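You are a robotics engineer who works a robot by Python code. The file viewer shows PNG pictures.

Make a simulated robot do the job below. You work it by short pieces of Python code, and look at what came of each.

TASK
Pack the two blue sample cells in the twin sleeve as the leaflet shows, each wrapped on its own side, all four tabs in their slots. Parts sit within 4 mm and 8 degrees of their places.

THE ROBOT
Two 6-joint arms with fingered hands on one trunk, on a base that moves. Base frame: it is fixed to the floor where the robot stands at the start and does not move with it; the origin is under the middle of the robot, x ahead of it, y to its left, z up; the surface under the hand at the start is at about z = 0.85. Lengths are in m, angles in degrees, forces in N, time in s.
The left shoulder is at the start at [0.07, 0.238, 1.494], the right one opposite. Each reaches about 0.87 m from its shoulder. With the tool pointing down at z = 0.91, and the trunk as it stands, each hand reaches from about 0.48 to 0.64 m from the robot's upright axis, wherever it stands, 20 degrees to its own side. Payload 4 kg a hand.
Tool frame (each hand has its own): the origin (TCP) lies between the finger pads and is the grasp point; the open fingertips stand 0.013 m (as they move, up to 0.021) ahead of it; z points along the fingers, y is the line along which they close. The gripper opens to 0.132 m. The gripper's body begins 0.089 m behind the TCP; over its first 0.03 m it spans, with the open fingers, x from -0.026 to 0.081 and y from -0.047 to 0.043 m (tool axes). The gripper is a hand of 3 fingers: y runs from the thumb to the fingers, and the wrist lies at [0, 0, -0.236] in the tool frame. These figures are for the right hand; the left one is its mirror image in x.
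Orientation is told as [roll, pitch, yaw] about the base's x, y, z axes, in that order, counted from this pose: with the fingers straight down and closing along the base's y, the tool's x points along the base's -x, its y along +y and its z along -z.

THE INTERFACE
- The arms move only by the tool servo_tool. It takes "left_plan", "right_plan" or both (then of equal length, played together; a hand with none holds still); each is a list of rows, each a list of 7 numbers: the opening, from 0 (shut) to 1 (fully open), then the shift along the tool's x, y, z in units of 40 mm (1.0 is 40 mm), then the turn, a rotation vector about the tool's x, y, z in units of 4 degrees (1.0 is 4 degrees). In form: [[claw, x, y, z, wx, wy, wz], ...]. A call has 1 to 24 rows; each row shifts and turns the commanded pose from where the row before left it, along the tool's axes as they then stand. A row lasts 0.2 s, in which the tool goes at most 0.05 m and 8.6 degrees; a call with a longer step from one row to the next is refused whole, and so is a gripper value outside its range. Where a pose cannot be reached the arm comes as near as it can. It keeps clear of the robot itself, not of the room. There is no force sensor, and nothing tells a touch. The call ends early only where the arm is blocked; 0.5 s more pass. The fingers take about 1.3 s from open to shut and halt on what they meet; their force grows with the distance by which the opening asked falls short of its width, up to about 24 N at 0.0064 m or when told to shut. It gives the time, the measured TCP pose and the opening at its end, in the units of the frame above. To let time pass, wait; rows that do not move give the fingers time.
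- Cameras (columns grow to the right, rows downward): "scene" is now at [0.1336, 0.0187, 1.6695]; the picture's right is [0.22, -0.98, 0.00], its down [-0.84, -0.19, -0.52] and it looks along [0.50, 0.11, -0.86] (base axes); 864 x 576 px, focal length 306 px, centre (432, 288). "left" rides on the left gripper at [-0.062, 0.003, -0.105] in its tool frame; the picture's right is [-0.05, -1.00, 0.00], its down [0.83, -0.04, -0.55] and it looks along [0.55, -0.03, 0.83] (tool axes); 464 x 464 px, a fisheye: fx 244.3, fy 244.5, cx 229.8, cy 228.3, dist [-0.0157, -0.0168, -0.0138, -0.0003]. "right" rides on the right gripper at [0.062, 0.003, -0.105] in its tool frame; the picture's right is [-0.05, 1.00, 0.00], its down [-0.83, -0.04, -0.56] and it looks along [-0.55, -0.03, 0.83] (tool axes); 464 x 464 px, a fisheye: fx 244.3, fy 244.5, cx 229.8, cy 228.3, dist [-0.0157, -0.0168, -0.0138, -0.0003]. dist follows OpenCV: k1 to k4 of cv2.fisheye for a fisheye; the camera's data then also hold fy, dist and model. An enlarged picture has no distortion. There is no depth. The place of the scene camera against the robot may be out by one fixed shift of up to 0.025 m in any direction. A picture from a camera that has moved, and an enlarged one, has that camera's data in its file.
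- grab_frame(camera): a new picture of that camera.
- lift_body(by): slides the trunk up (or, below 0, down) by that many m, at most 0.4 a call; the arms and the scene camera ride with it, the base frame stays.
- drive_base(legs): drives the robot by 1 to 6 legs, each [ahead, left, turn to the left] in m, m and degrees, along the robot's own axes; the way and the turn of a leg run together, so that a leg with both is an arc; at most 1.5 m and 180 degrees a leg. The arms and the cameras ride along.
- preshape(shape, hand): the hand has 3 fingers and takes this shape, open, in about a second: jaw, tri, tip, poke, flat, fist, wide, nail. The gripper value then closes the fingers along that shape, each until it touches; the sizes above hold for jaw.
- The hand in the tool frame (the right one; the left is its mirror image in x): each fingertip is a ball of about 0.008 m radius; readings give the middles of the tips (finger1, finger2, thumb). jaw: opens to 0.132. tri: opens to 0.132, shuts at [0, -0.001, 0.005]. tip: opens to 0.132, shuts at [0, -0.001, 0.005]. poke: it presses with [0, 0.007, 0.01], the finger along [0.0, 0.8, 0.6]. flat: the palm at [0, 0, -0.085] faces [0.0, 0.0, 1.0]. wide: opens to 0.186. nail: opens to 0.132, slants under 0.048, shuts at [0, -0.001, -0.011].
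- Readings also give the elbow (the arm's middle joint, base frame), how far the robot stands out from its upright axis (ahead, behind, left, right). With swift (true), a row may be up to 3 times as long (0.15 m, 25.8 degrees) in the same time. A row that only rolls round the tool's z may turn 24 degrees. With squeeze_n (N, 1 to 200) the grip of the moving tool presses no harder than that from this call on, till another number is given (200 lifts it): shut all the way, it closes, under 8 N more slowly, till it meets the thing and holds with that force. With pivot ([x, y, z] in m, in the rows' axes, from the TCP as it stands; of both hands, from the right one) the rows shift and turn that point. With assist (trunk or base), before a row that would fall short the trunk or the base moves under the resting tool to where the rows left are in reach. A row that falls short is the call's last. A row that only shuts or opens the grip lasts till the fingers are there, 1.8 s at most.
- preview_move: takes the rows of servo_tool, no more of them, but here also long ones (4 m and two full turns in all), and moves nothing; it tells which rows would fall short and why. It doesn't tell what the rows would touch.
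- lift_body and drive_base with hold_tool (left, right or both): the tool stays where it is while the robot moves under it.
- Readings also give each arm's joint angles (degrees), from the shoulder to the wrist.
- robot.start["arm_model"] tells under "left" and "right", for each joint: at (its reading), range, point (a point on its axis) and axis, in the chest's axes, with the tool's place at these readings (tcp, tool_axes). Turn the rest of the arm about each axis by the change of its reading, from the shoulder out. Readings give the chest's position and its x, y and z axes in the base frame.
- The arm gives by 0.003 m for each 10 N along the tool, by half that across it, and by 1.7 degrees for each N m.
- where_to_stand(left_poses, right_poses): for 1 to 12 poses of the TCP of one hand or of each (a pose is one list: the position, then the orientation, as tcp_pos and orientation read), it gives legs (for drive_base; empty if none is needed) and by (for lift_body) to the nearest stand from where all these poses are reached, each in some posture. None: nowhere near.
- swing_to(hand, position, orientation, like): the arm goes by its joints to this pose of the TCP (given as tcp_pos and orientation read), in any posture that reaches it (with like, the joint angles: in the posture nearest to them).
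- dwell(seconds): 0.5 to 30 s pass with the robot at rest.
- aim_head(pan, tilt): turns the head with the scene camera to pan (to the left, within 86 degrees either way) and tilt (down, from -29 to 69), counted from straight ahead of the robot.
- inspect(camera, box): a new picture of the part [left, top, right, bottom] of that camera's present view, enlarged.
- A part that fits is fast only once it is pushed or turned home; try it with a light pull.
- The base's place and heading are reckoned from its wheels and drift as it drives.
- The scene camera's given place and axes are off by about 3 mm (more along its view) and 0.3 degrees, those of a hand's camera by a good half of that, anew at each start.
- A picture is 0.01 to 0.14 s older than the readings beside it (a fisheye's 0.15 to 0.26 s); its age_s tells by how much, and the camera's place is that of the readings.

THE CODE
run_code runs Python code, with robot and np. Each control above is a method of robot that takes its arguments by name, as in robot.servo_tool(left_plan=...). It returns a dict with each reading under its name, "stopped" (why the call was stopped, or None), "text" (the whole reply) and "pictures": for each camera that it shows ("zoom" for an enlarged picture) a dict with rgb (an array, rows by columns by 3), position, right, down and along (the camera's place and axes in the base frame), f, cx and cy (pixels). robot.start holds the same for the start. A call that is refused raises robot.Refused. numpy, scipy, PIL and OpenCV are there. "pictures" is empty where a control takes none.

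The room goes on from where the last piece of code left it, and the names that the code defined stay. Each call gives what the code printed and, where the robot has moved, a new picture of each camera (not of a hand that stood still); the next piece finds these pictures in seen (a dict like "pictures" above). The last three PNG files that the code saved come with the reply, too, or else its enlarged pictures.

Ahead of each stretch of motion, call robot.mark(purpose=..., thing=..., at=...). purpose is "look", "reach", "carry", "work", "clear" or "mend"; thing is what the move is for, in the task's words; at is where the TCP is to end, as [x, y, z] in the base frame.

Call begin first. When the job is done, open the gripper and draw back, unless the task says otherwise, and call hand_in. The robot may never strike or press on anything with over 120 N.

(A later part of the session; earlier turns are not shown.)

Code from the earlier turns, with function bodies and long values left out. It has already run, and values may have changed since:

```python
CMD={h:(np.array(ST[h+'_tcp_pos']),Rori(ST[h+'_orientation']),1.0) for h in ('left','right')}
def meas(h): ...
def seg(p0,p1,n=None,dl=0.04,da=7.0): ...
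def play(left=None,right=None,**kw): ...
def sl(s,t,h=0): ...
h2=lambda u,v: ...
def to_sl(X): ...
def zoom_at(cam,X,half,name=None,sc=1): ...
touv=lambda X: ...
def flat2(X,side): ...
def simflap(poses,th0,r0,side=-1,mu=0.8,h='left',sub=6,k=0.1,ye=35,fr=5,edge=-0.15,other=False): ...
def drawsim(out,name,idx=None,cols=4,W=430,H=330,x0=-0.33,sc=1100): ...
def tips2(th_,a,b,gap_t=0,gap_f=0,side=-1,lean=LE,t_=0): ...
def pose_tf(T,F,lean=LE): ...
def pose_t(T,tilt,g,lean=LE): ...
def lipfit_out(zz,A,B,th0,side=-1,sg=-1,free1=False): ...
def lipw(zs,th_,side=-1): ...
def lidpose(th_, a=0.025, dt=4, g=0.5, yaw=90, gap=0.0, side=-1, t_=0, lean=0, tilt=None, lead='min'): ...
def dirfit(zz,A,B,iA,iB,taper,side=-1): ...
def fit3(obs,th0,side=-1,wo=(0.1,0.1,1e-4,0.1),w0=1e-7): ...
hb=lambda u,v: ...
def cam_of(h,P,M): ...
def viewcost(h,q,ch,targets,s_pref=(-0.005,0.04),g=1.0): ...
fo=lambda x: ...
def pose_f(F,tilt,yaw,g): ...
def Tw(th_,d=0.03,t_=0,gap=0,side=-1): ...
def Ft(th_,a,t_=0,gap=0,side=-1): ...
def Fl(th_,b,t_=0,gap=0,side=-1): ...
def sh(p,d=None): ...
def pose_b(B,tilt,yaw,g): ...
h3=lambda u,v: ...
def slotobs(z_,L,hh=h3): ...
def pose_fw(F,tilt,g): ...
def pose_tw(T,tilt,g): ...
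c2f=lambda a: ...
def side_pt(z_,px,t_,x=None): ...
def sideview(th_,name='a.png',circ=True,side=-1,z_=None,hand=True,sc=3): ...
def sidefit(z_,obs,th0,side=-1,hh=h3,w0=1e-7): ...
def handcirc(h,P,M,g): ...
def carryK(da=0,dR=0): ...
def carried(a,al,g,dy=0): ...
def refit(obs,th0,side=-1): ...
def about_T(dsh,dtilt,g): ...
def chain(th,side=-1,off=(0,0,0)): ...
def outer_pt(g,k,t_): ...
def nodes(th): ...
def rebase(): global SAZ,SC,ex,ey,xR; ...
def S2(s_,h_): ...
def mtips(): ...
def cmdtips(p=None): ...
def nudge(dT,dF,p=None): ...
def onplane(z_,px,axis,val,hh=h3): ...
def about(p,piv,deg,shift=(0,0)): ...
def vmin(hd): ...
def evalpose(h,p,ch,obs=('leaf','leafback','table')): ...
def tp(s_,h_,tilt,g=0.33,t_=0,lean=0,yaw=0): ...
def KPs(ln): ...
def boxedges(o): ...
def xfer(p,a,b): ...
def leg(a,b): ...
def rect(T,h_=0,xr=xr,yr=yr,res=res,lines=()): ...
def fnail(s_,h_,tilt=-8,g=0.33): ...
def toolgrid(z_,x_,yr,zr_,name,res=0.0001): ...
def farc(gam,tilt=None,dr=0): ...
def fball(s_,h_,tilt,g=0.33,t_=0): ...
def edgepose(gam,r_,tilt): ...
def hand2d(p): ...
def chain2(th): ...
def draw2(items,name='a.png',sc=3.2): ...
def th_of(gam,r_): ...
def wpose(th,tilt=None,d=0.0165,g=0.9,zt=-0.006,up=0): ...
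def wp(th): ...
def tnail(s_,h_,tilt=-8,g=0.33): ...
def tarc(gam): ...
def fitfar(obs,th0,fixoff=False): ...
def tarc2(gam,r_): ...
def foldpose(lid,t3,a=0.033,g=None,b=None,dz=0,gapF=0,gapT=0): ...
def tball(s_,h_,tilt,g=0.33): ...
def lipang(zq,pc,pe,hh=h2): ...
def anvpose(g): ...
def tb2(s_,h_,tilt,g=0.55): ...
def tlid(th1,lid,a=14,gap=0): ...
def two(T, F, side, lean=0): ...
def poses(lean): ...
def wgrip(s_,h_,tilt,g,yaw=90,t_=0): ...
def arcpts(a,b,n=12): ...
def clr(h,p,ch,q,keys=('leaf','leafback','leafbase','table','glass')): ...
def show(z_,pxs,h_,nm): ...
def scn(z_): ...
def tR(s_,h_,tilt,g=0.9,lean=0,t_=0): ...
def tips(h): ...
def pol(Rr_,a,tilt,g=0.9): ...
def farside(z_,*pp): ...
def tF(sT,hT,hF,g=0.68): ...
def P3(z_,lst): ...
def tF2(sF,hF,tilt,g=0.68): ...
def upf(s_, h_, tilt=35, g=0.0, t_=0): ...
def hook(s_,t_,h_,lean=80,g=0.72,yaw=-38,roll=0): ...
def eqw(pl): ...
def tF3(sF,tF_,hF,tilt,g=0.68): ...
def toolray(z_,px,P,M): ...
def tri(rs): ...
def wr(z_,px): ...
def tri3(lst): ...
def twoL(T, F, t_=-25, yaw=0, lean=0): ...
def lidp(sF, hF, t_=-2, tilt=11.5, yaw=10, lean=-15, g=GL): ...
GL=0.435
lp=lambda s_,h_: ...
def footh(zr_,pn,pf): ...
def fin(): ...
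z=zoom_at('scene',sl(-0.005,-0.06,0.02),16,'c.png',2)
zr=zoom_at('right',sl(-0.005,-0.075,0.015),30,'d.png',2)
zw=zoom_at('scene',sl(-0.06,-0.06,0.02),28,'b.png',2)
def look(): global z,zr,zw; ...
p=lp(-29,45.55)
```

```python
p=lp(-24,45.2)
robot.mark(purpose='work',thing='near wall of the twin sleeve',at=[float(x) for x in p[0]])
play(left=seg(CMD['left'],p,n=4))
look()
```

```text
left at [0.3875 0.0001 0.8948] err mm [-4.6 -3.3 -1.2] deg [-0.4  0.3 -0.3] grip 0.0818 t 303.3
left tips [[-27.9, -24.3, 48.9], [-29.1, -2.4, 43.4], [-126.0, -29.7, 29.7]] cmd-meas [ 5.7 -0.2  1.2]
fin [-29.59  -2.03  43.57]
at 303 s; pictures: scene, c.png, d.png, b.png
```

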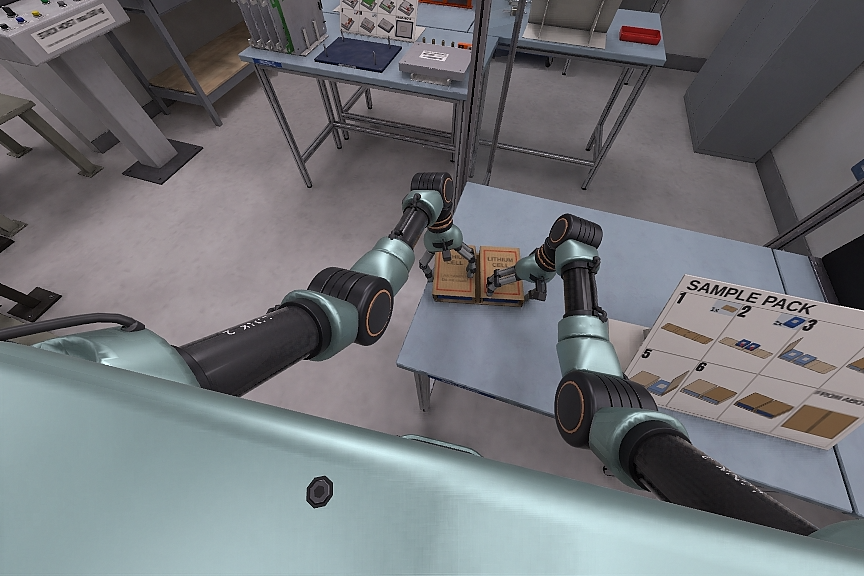

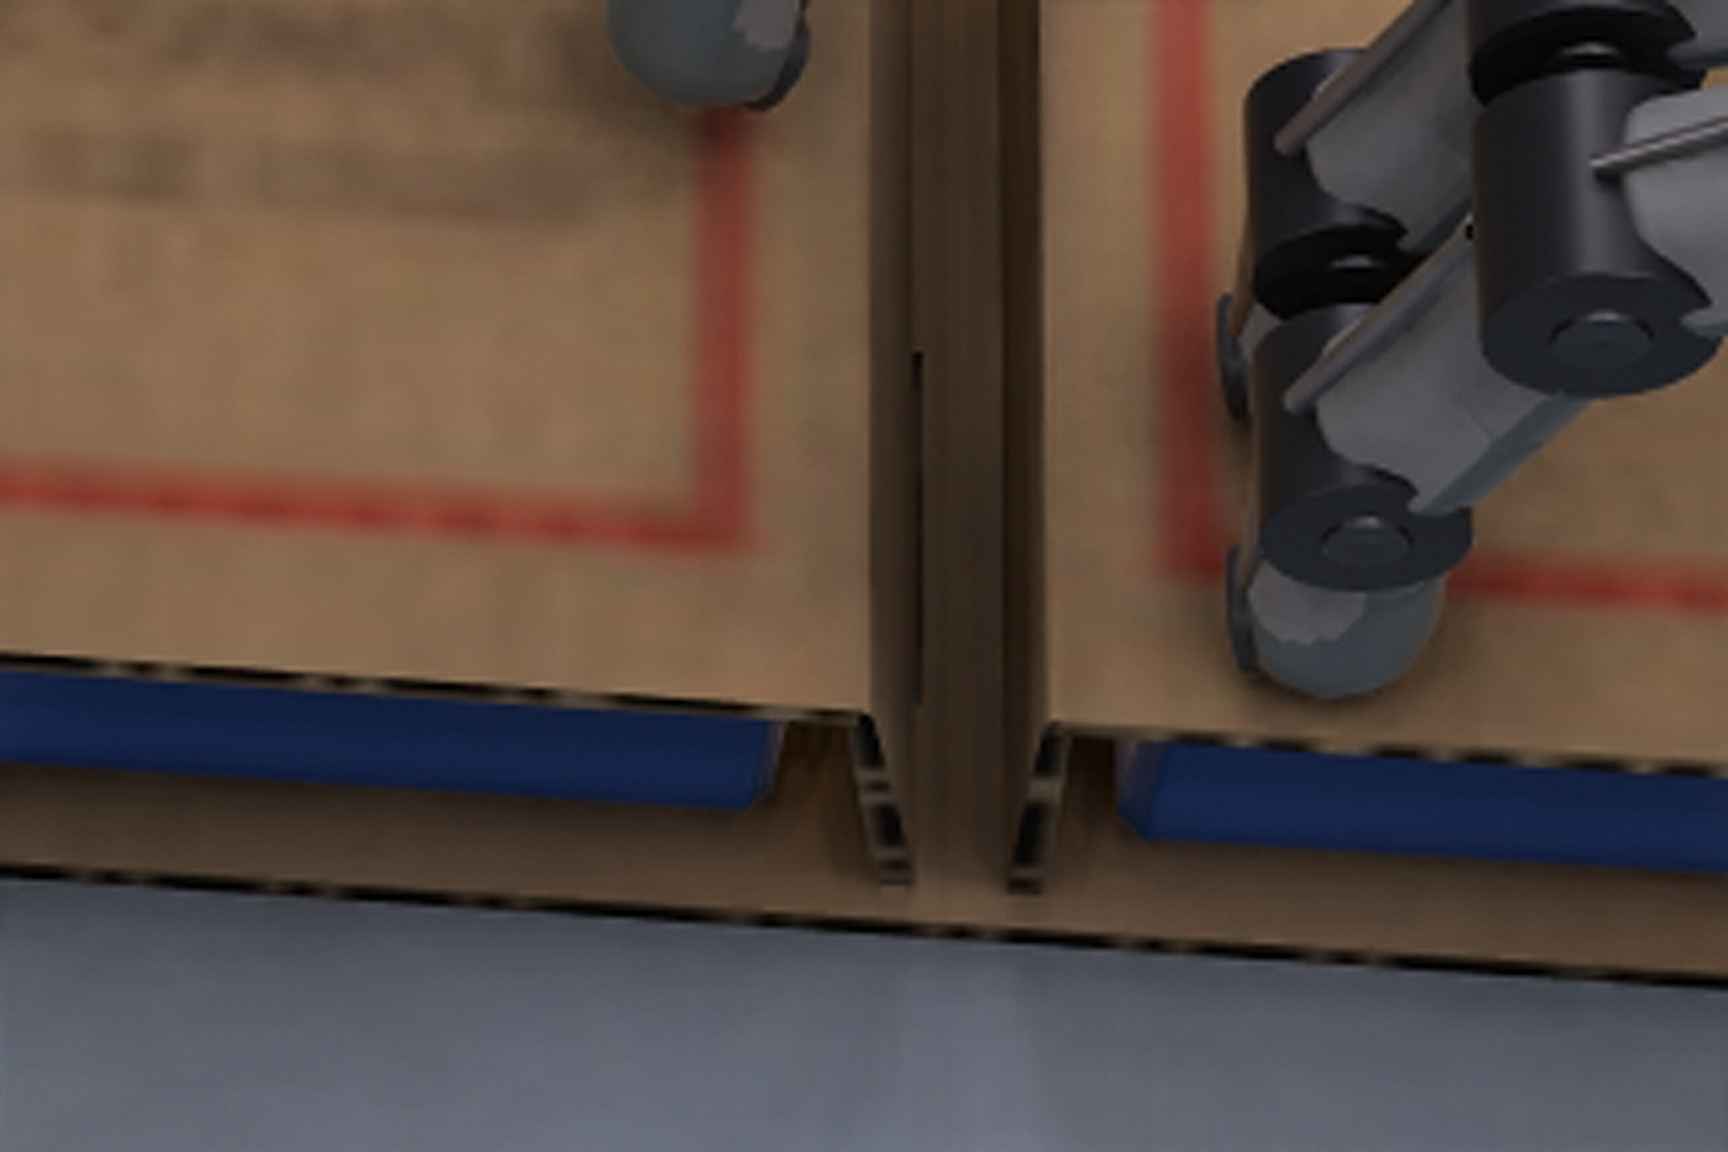

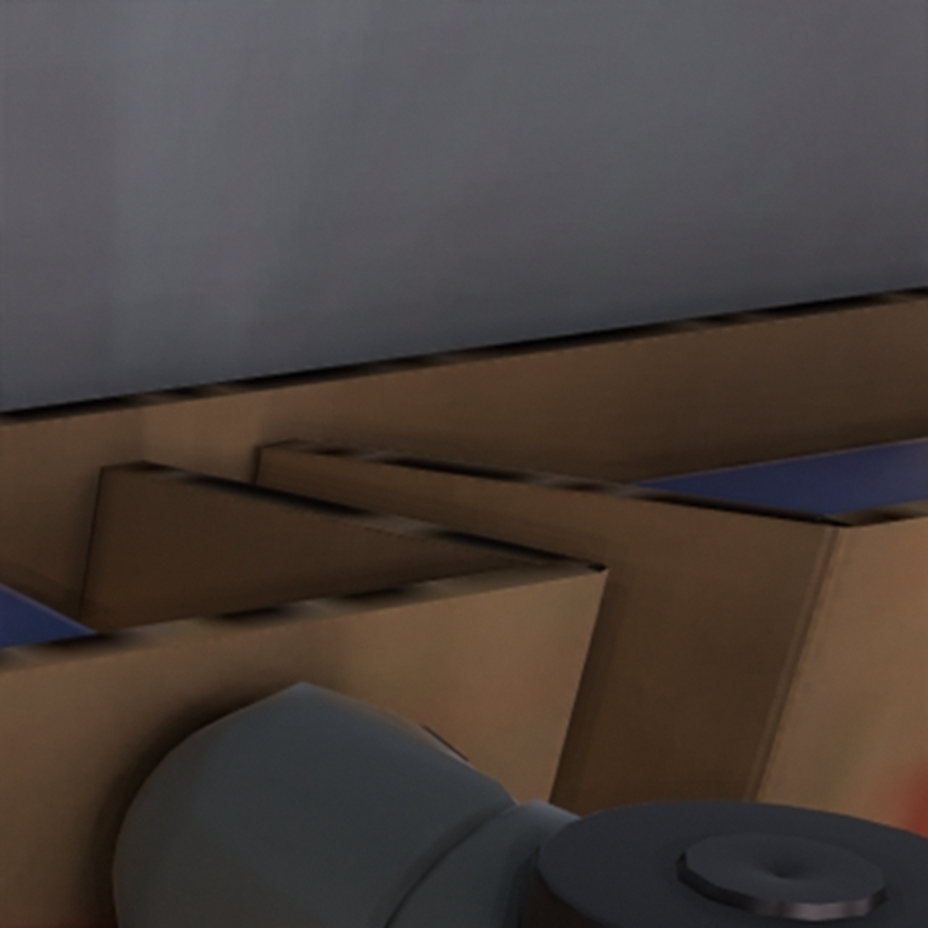

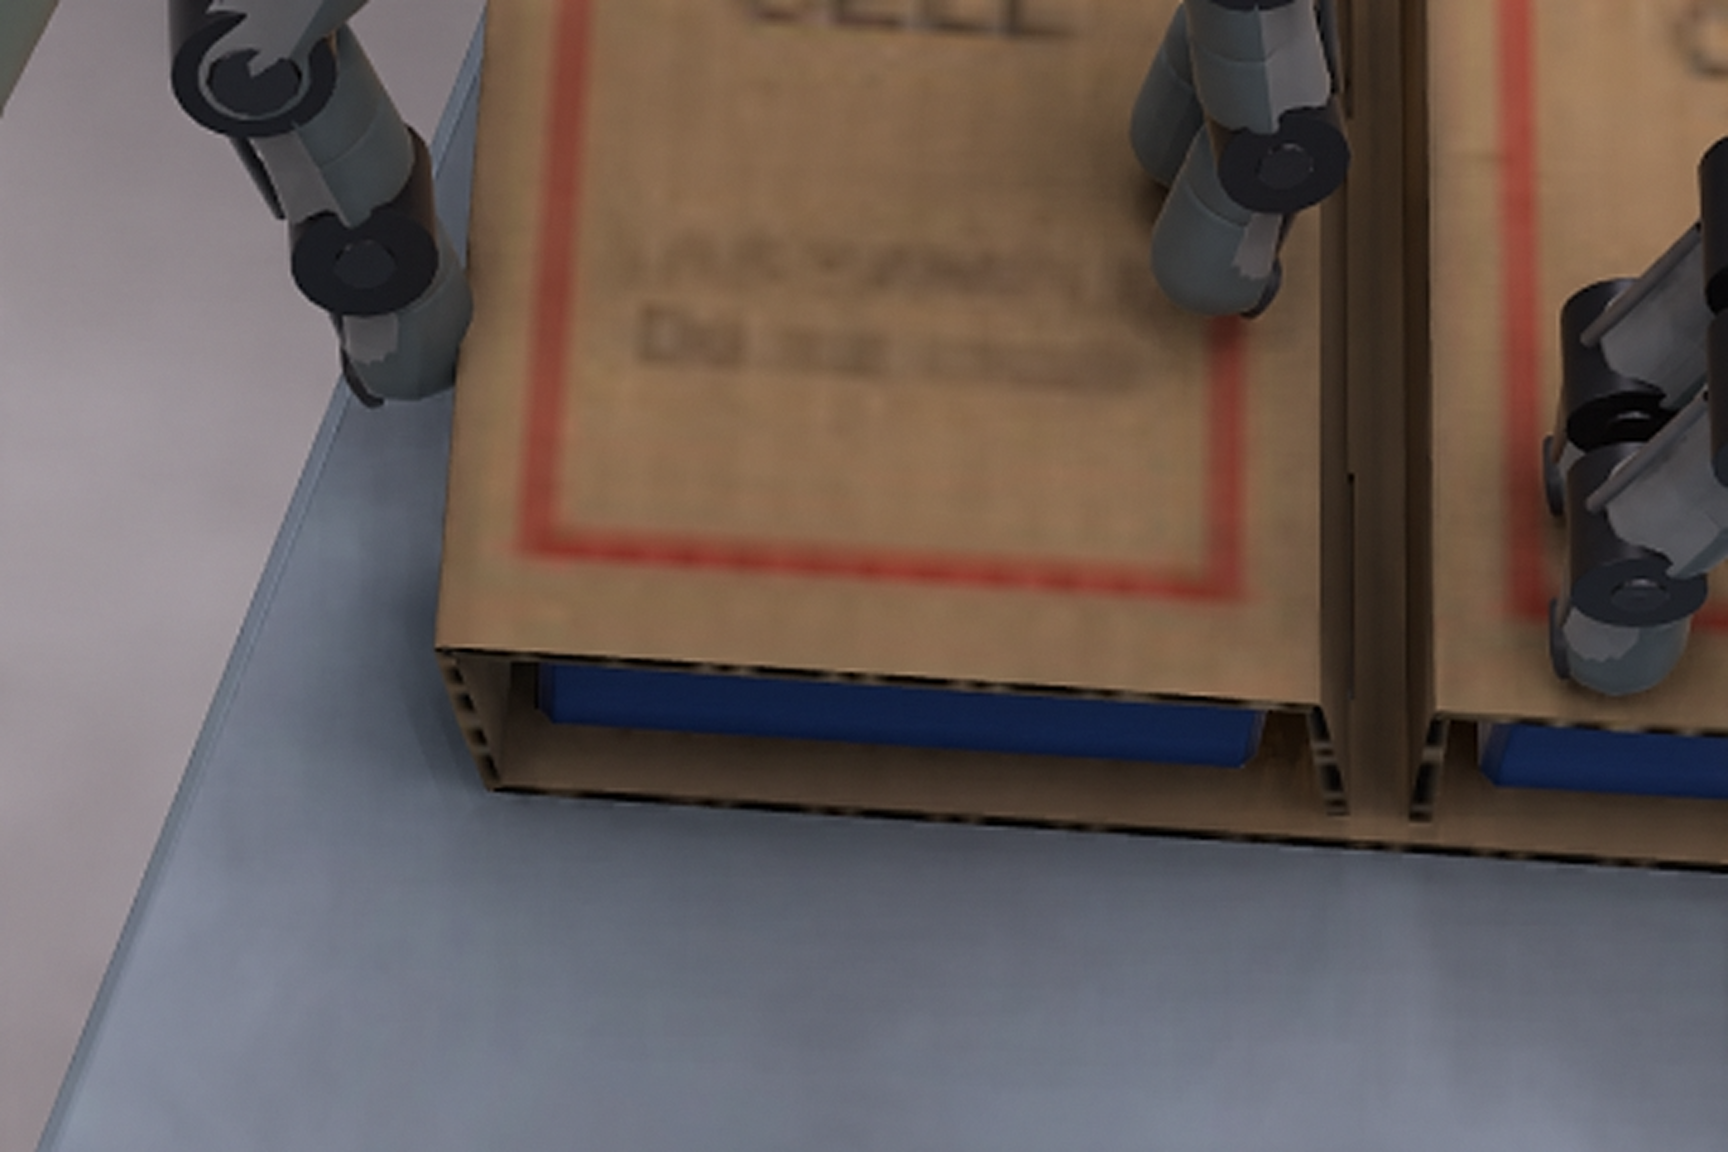

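```python
p=about(CMD['left'],(-121,30),-0.75,(3,0))
print(to_sl(p[0]),to_sl(CMD['left'][0]))
robot.mark(purpose='work',thing='near wall of the twin sleeve',at=[float(x) for x in p[0]])
p1=about(CMD['left'],(-121,30),-0.75,(0.5,0))
play(left=seg(CMD['left'],p1,n=1)+seg(p1,p,n=3))
look()
```

```text
[-68.2115 -20.7483  44.3015] [-71.0286 -20.7483  43.6486]
left at [0.3873 0.0003 0.895 ] err mm [-7.  -4.8 -1.7] deg [-0.6  0.6  0. ] grip 0.081 t 304.6
left tips [[-27.9, -23.7, 49.5], [-30.7, -1.9, 43.8], [-125.9, -29.7, 29.6]] cmd-meas [ 8.5 -0.5  1.7]
fin [-29.73  -1.5   44.1 ]
at 305 s; pictures: scene, c.png, d.png, b.png
```

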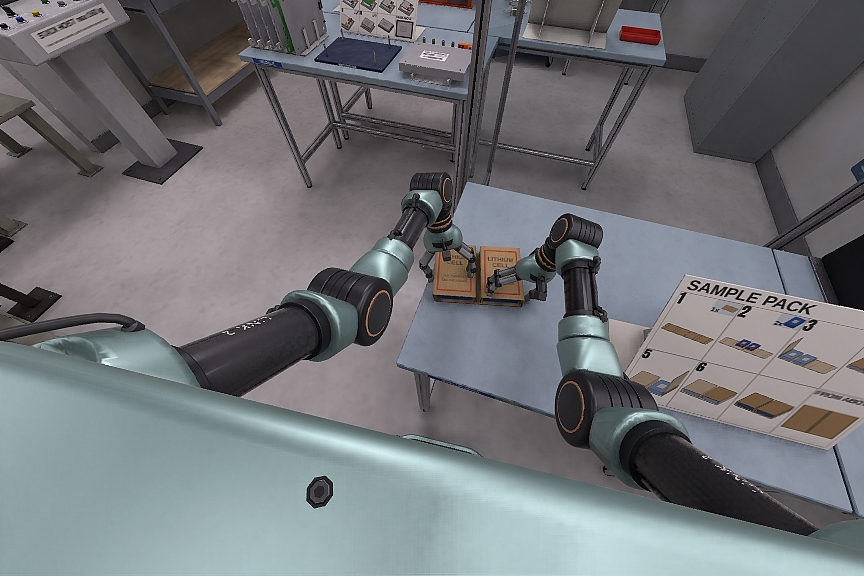

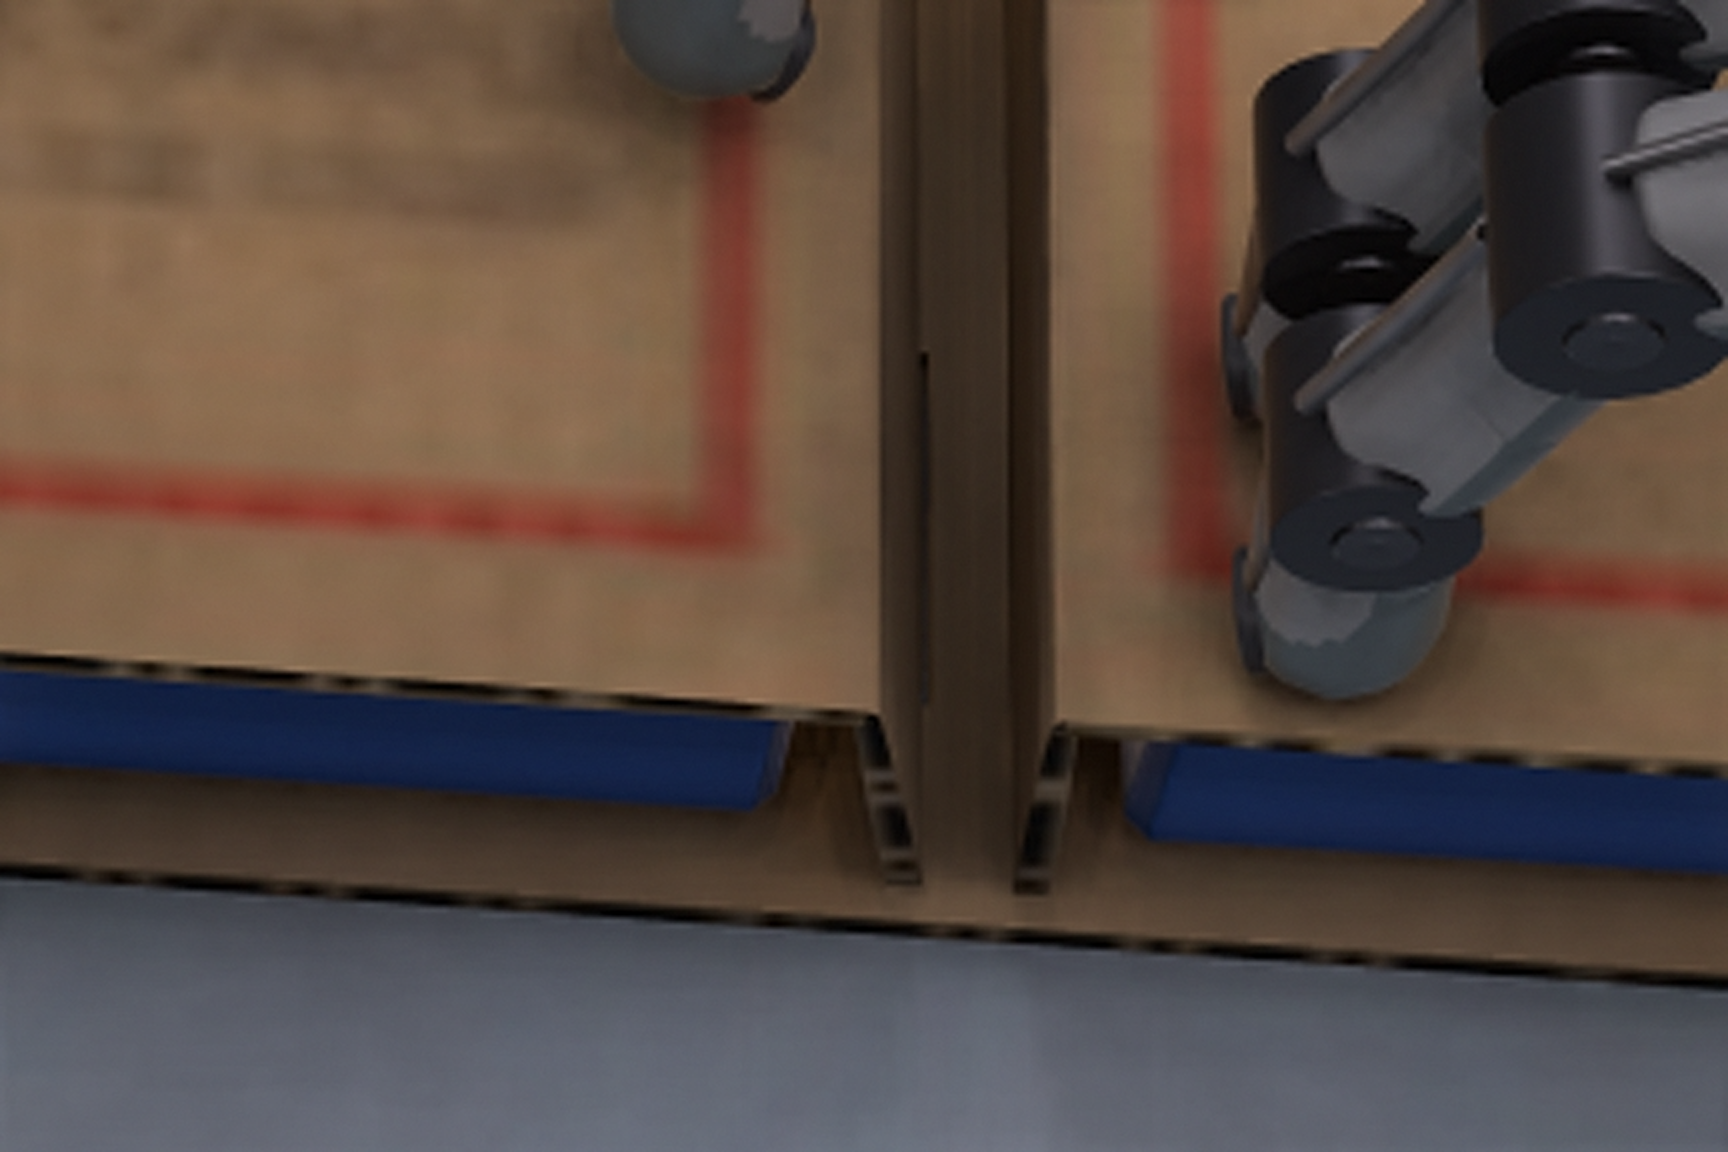

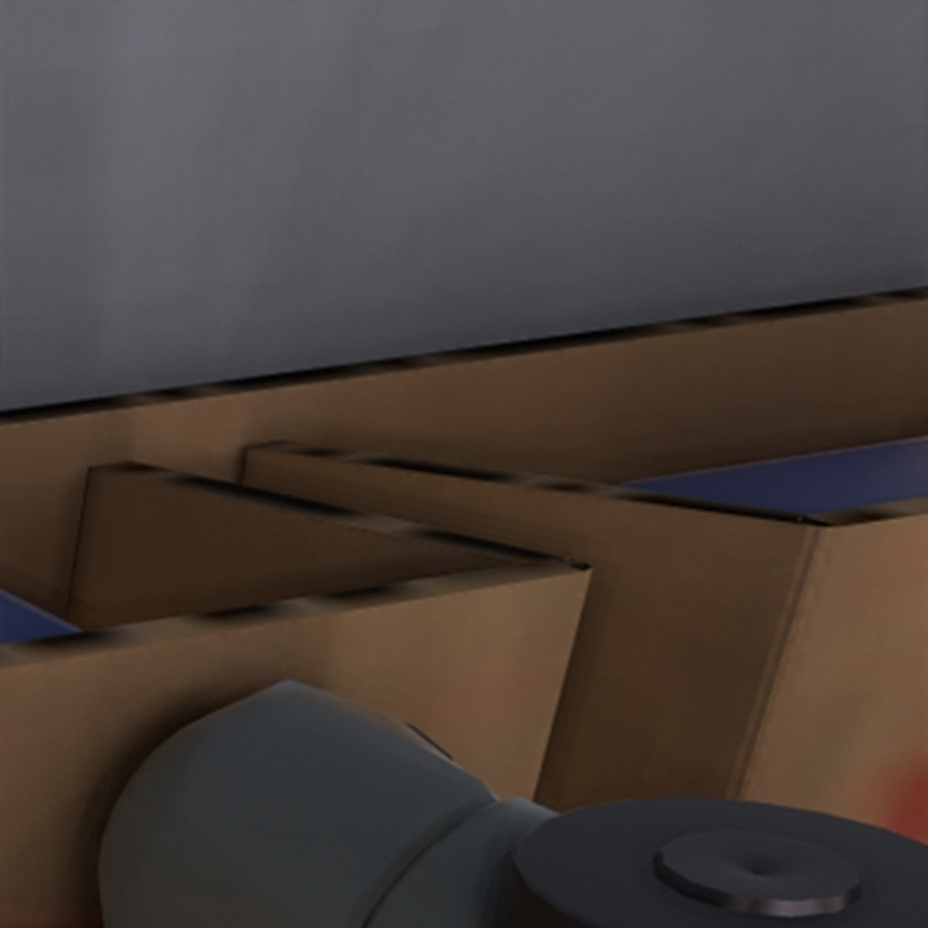

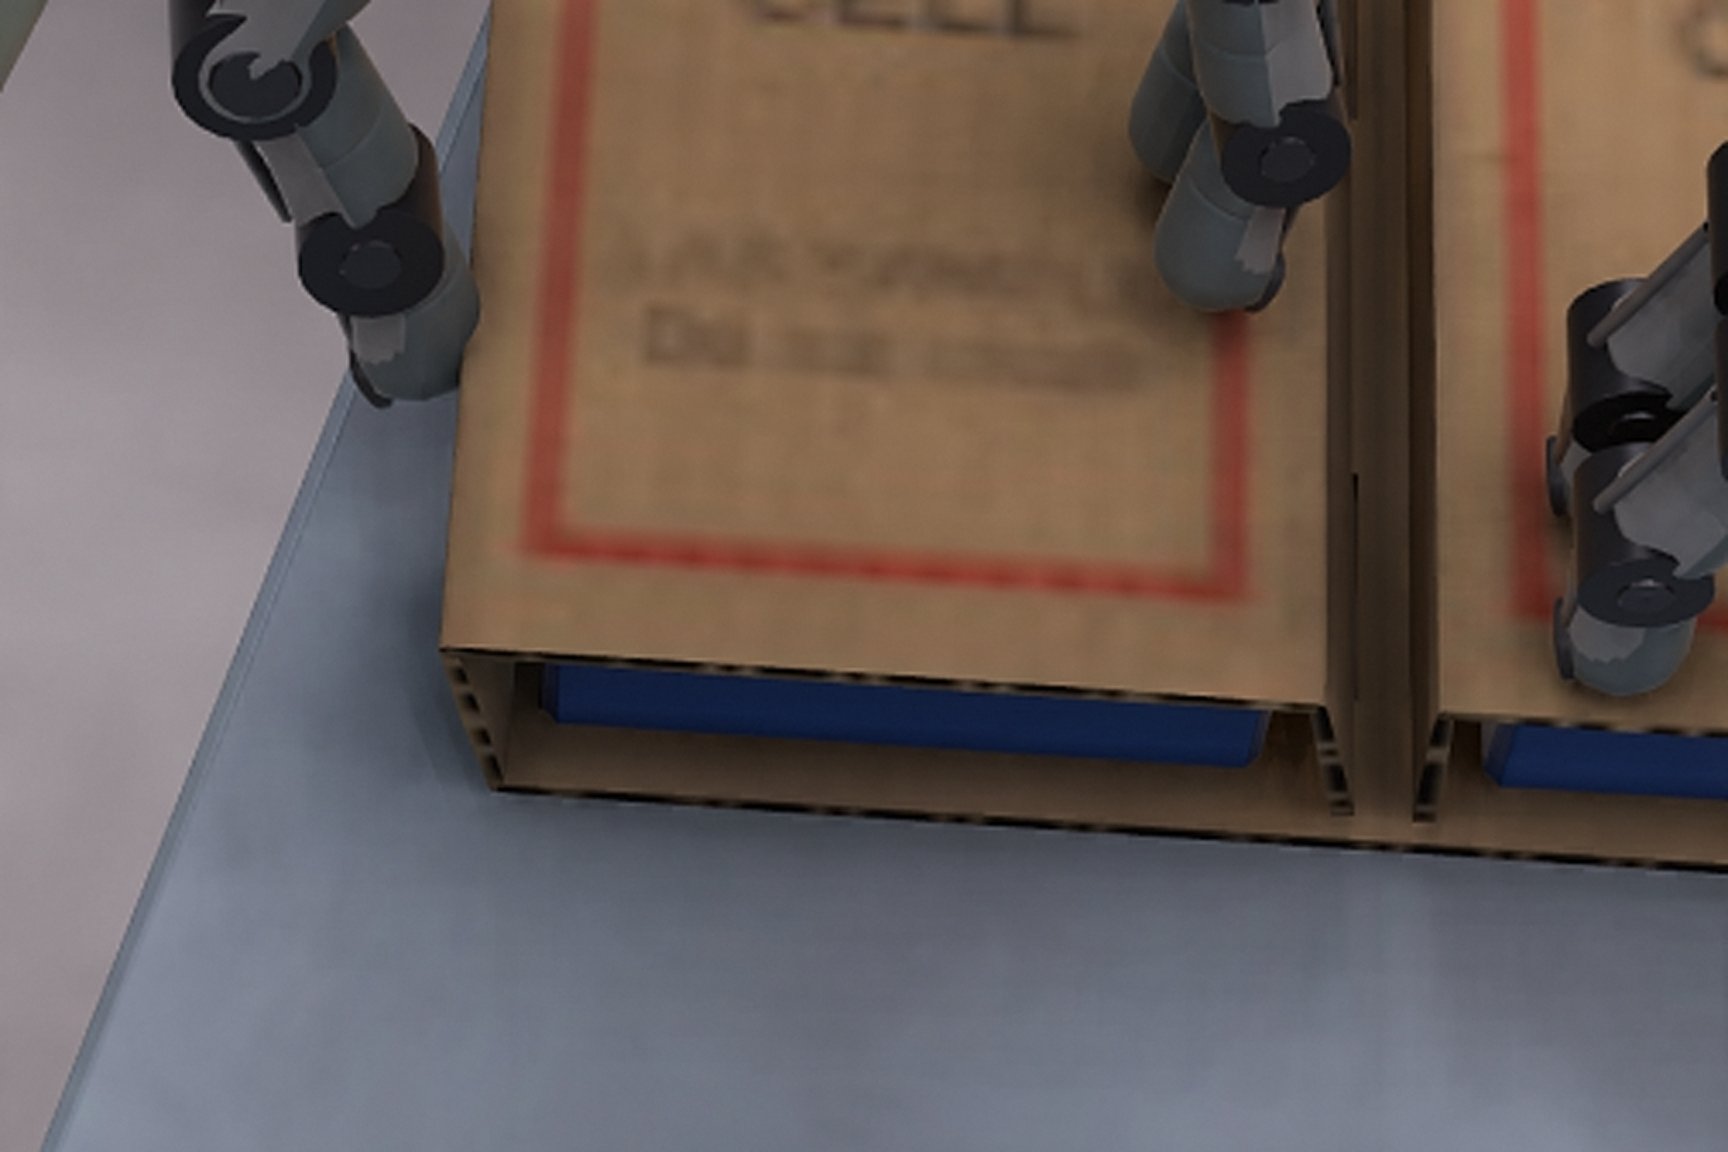

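```python
p=about(CMD['left'],(-118,30),-0.7,(-2.0,0))
robot.mark(purpose='work',thing='near flap of the twin sleeve',at=[float(x) for x in p[0]])
play(left=seg(CMD['left'],p,n=2))
look()
```

```text
left at [0.3882 0.0016 0.8961] err mm [-4.4 -2.2 -1.2] deg [-0.3  0.1 -0.2] grip 0.0788 t 305.5
left tips [[-26.6, -23.5, 51.6], [-29.1, -1.7, 45.9], [-119.3, -28.5, 30.0]] cmd-meas [ 4.9 -1.   1.2]
fin [-28.18  -1.24  46.22]
at 305 s; pictures: scene, c.png, d.png, b.png
```

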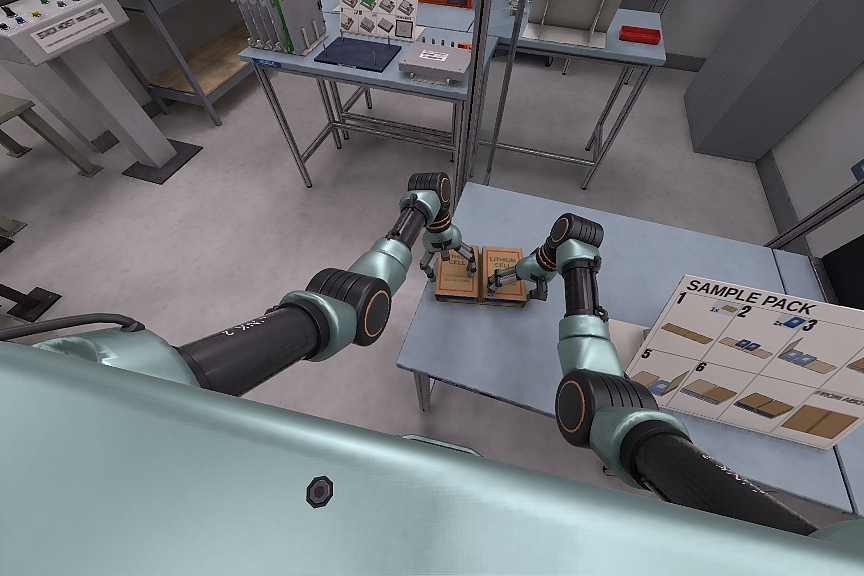

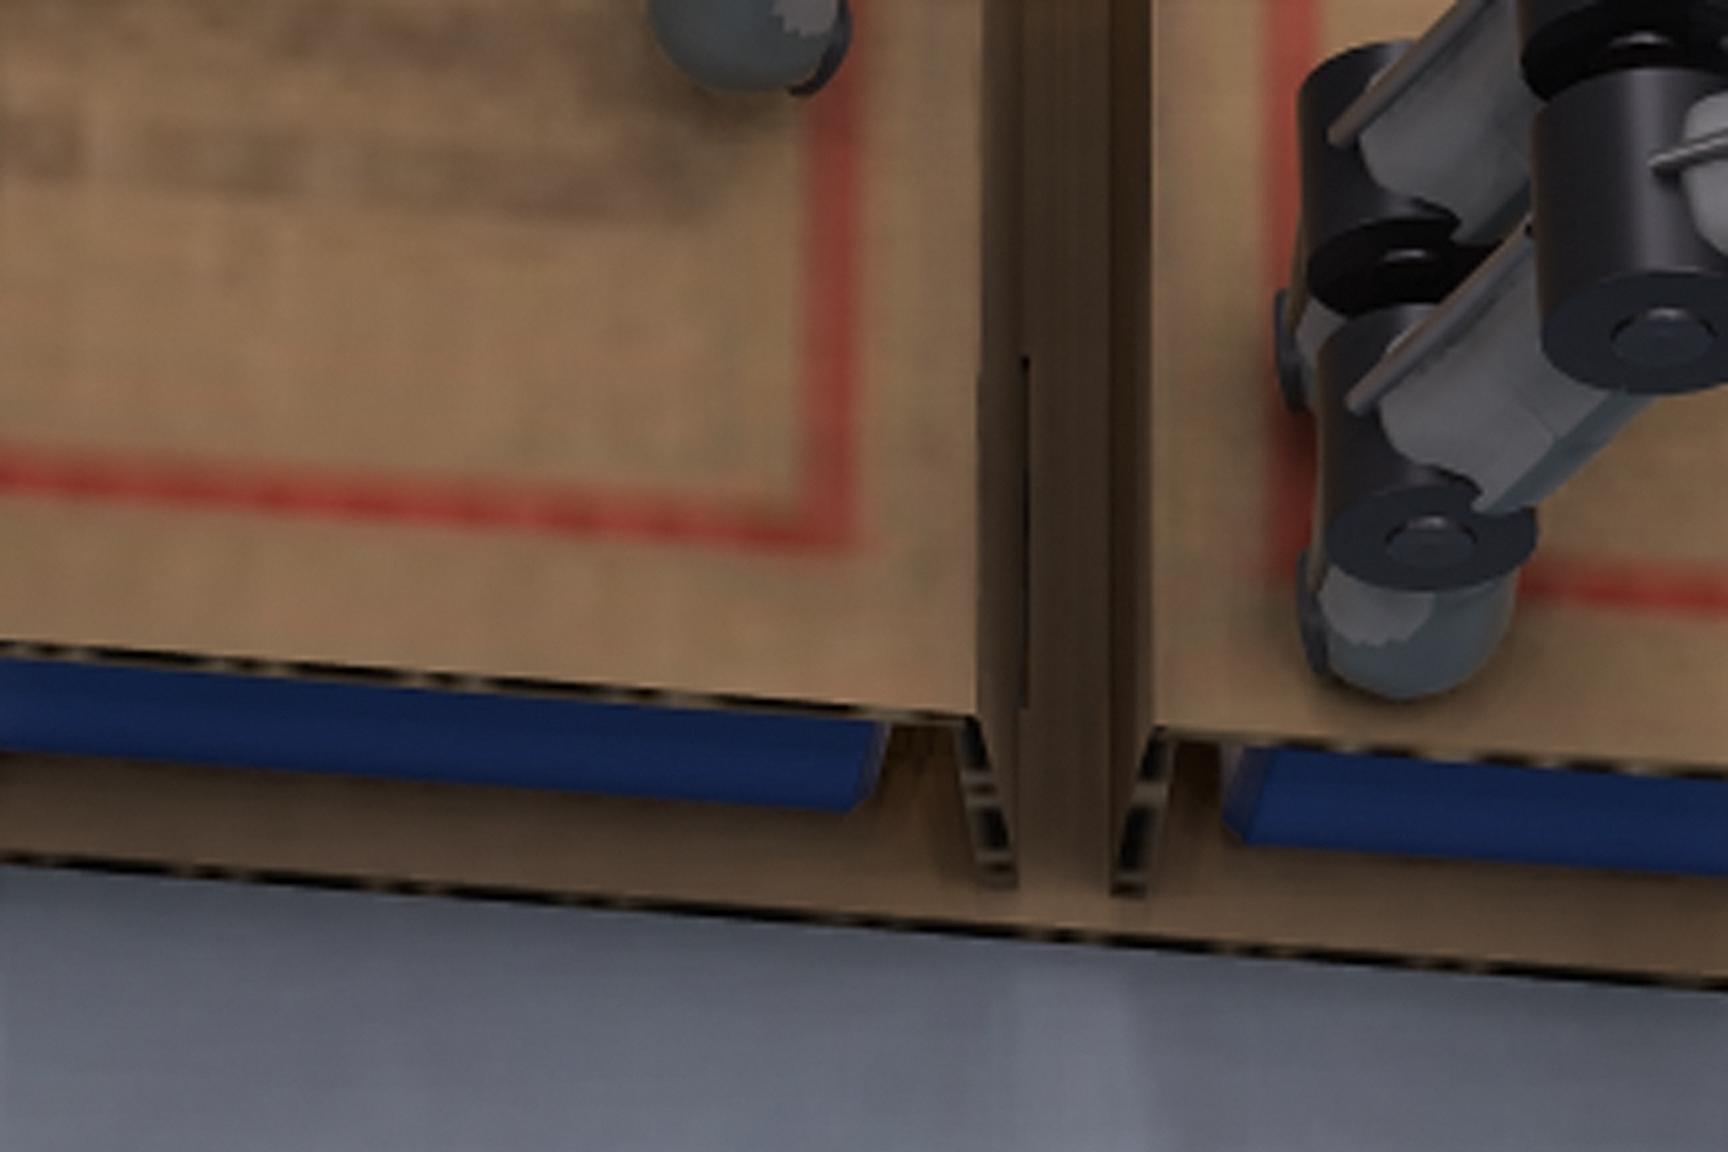

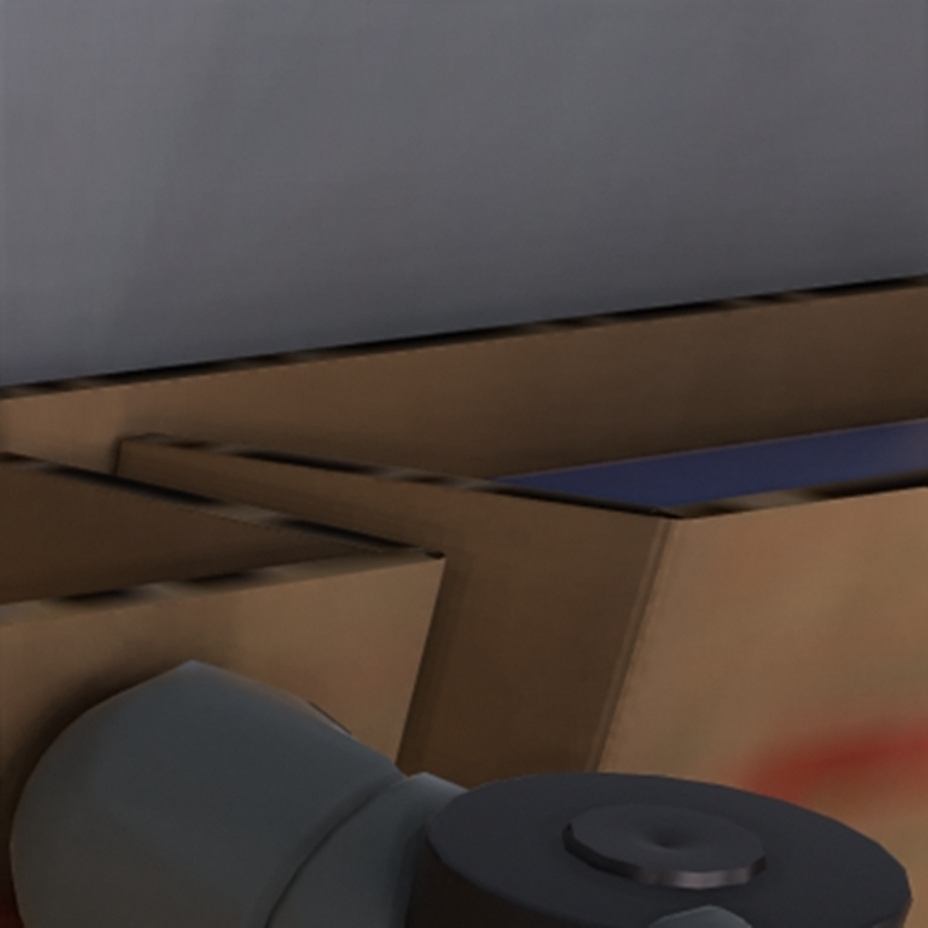

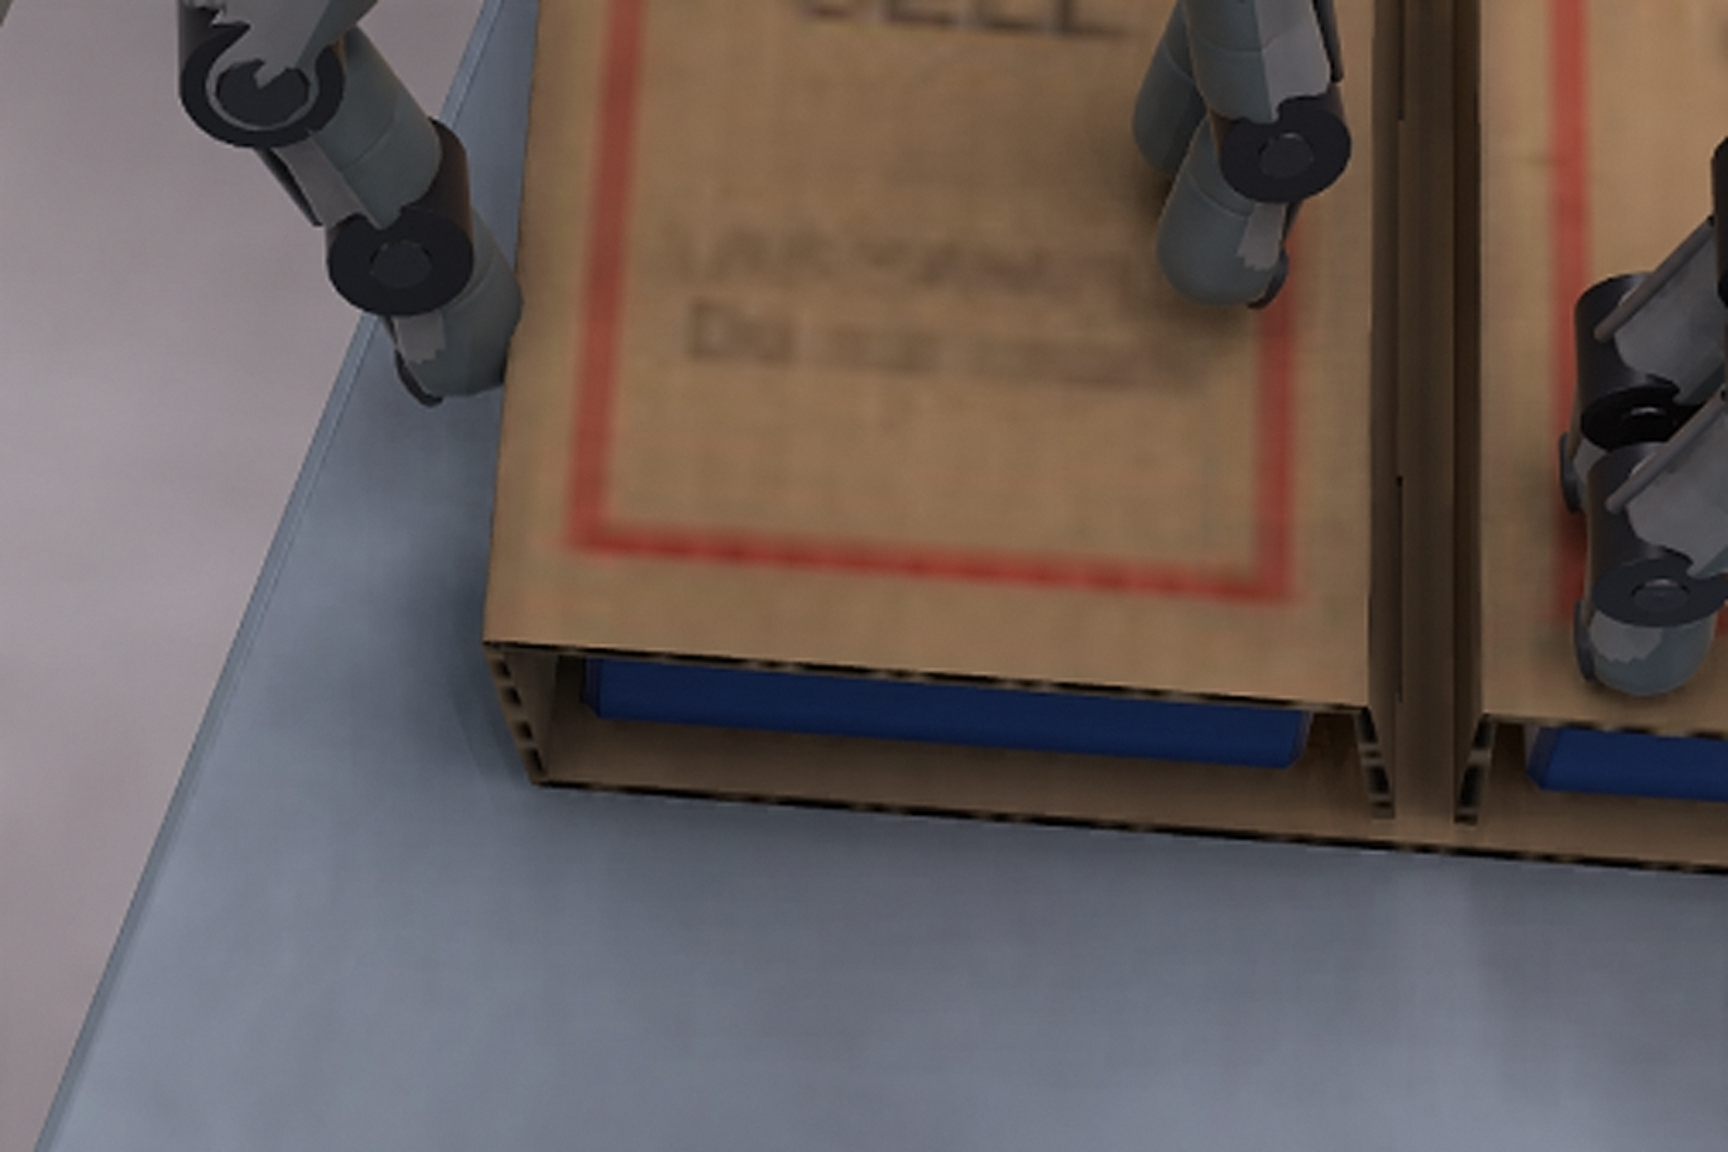

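```python
zb=zoom_at('scene',sl(0,-0.03,0.02),60,'b.png',2)
tips('right')
zs=scn(zw)
A=show(zs,[(484,640),(1367,705),(1485,714)],0.0336,'top -t')
C=show(zs,[(535,787),(1700,873)],-0.003,'bot')
print(np.degrees(np.arctan2(A[2,1]-A[0,1],A[2,0]-A[0,0])),np.degrees(np.arctan2(C[1,1]-C[0,1],C[1,0]-C[0,0])))
```

```text
right tips [[24.4, -70.6, 41.7], [22.7, -46.2, 42.0], [125.6, -58.1, 10.2]] cmd-meas [-0.5  0.3 -5.8]
top -t [[-114.3, -80.3], [-6.4, -81.6], [7.9, -81.9]] mean [-37.6 -81.3]
bot [[-107.5, -80.3], [40.3, -82.0]] mean [-33.6 -81.2]
-0.7501473741029778 -0.658988702003251
at 305 s; pictures: b.png
```

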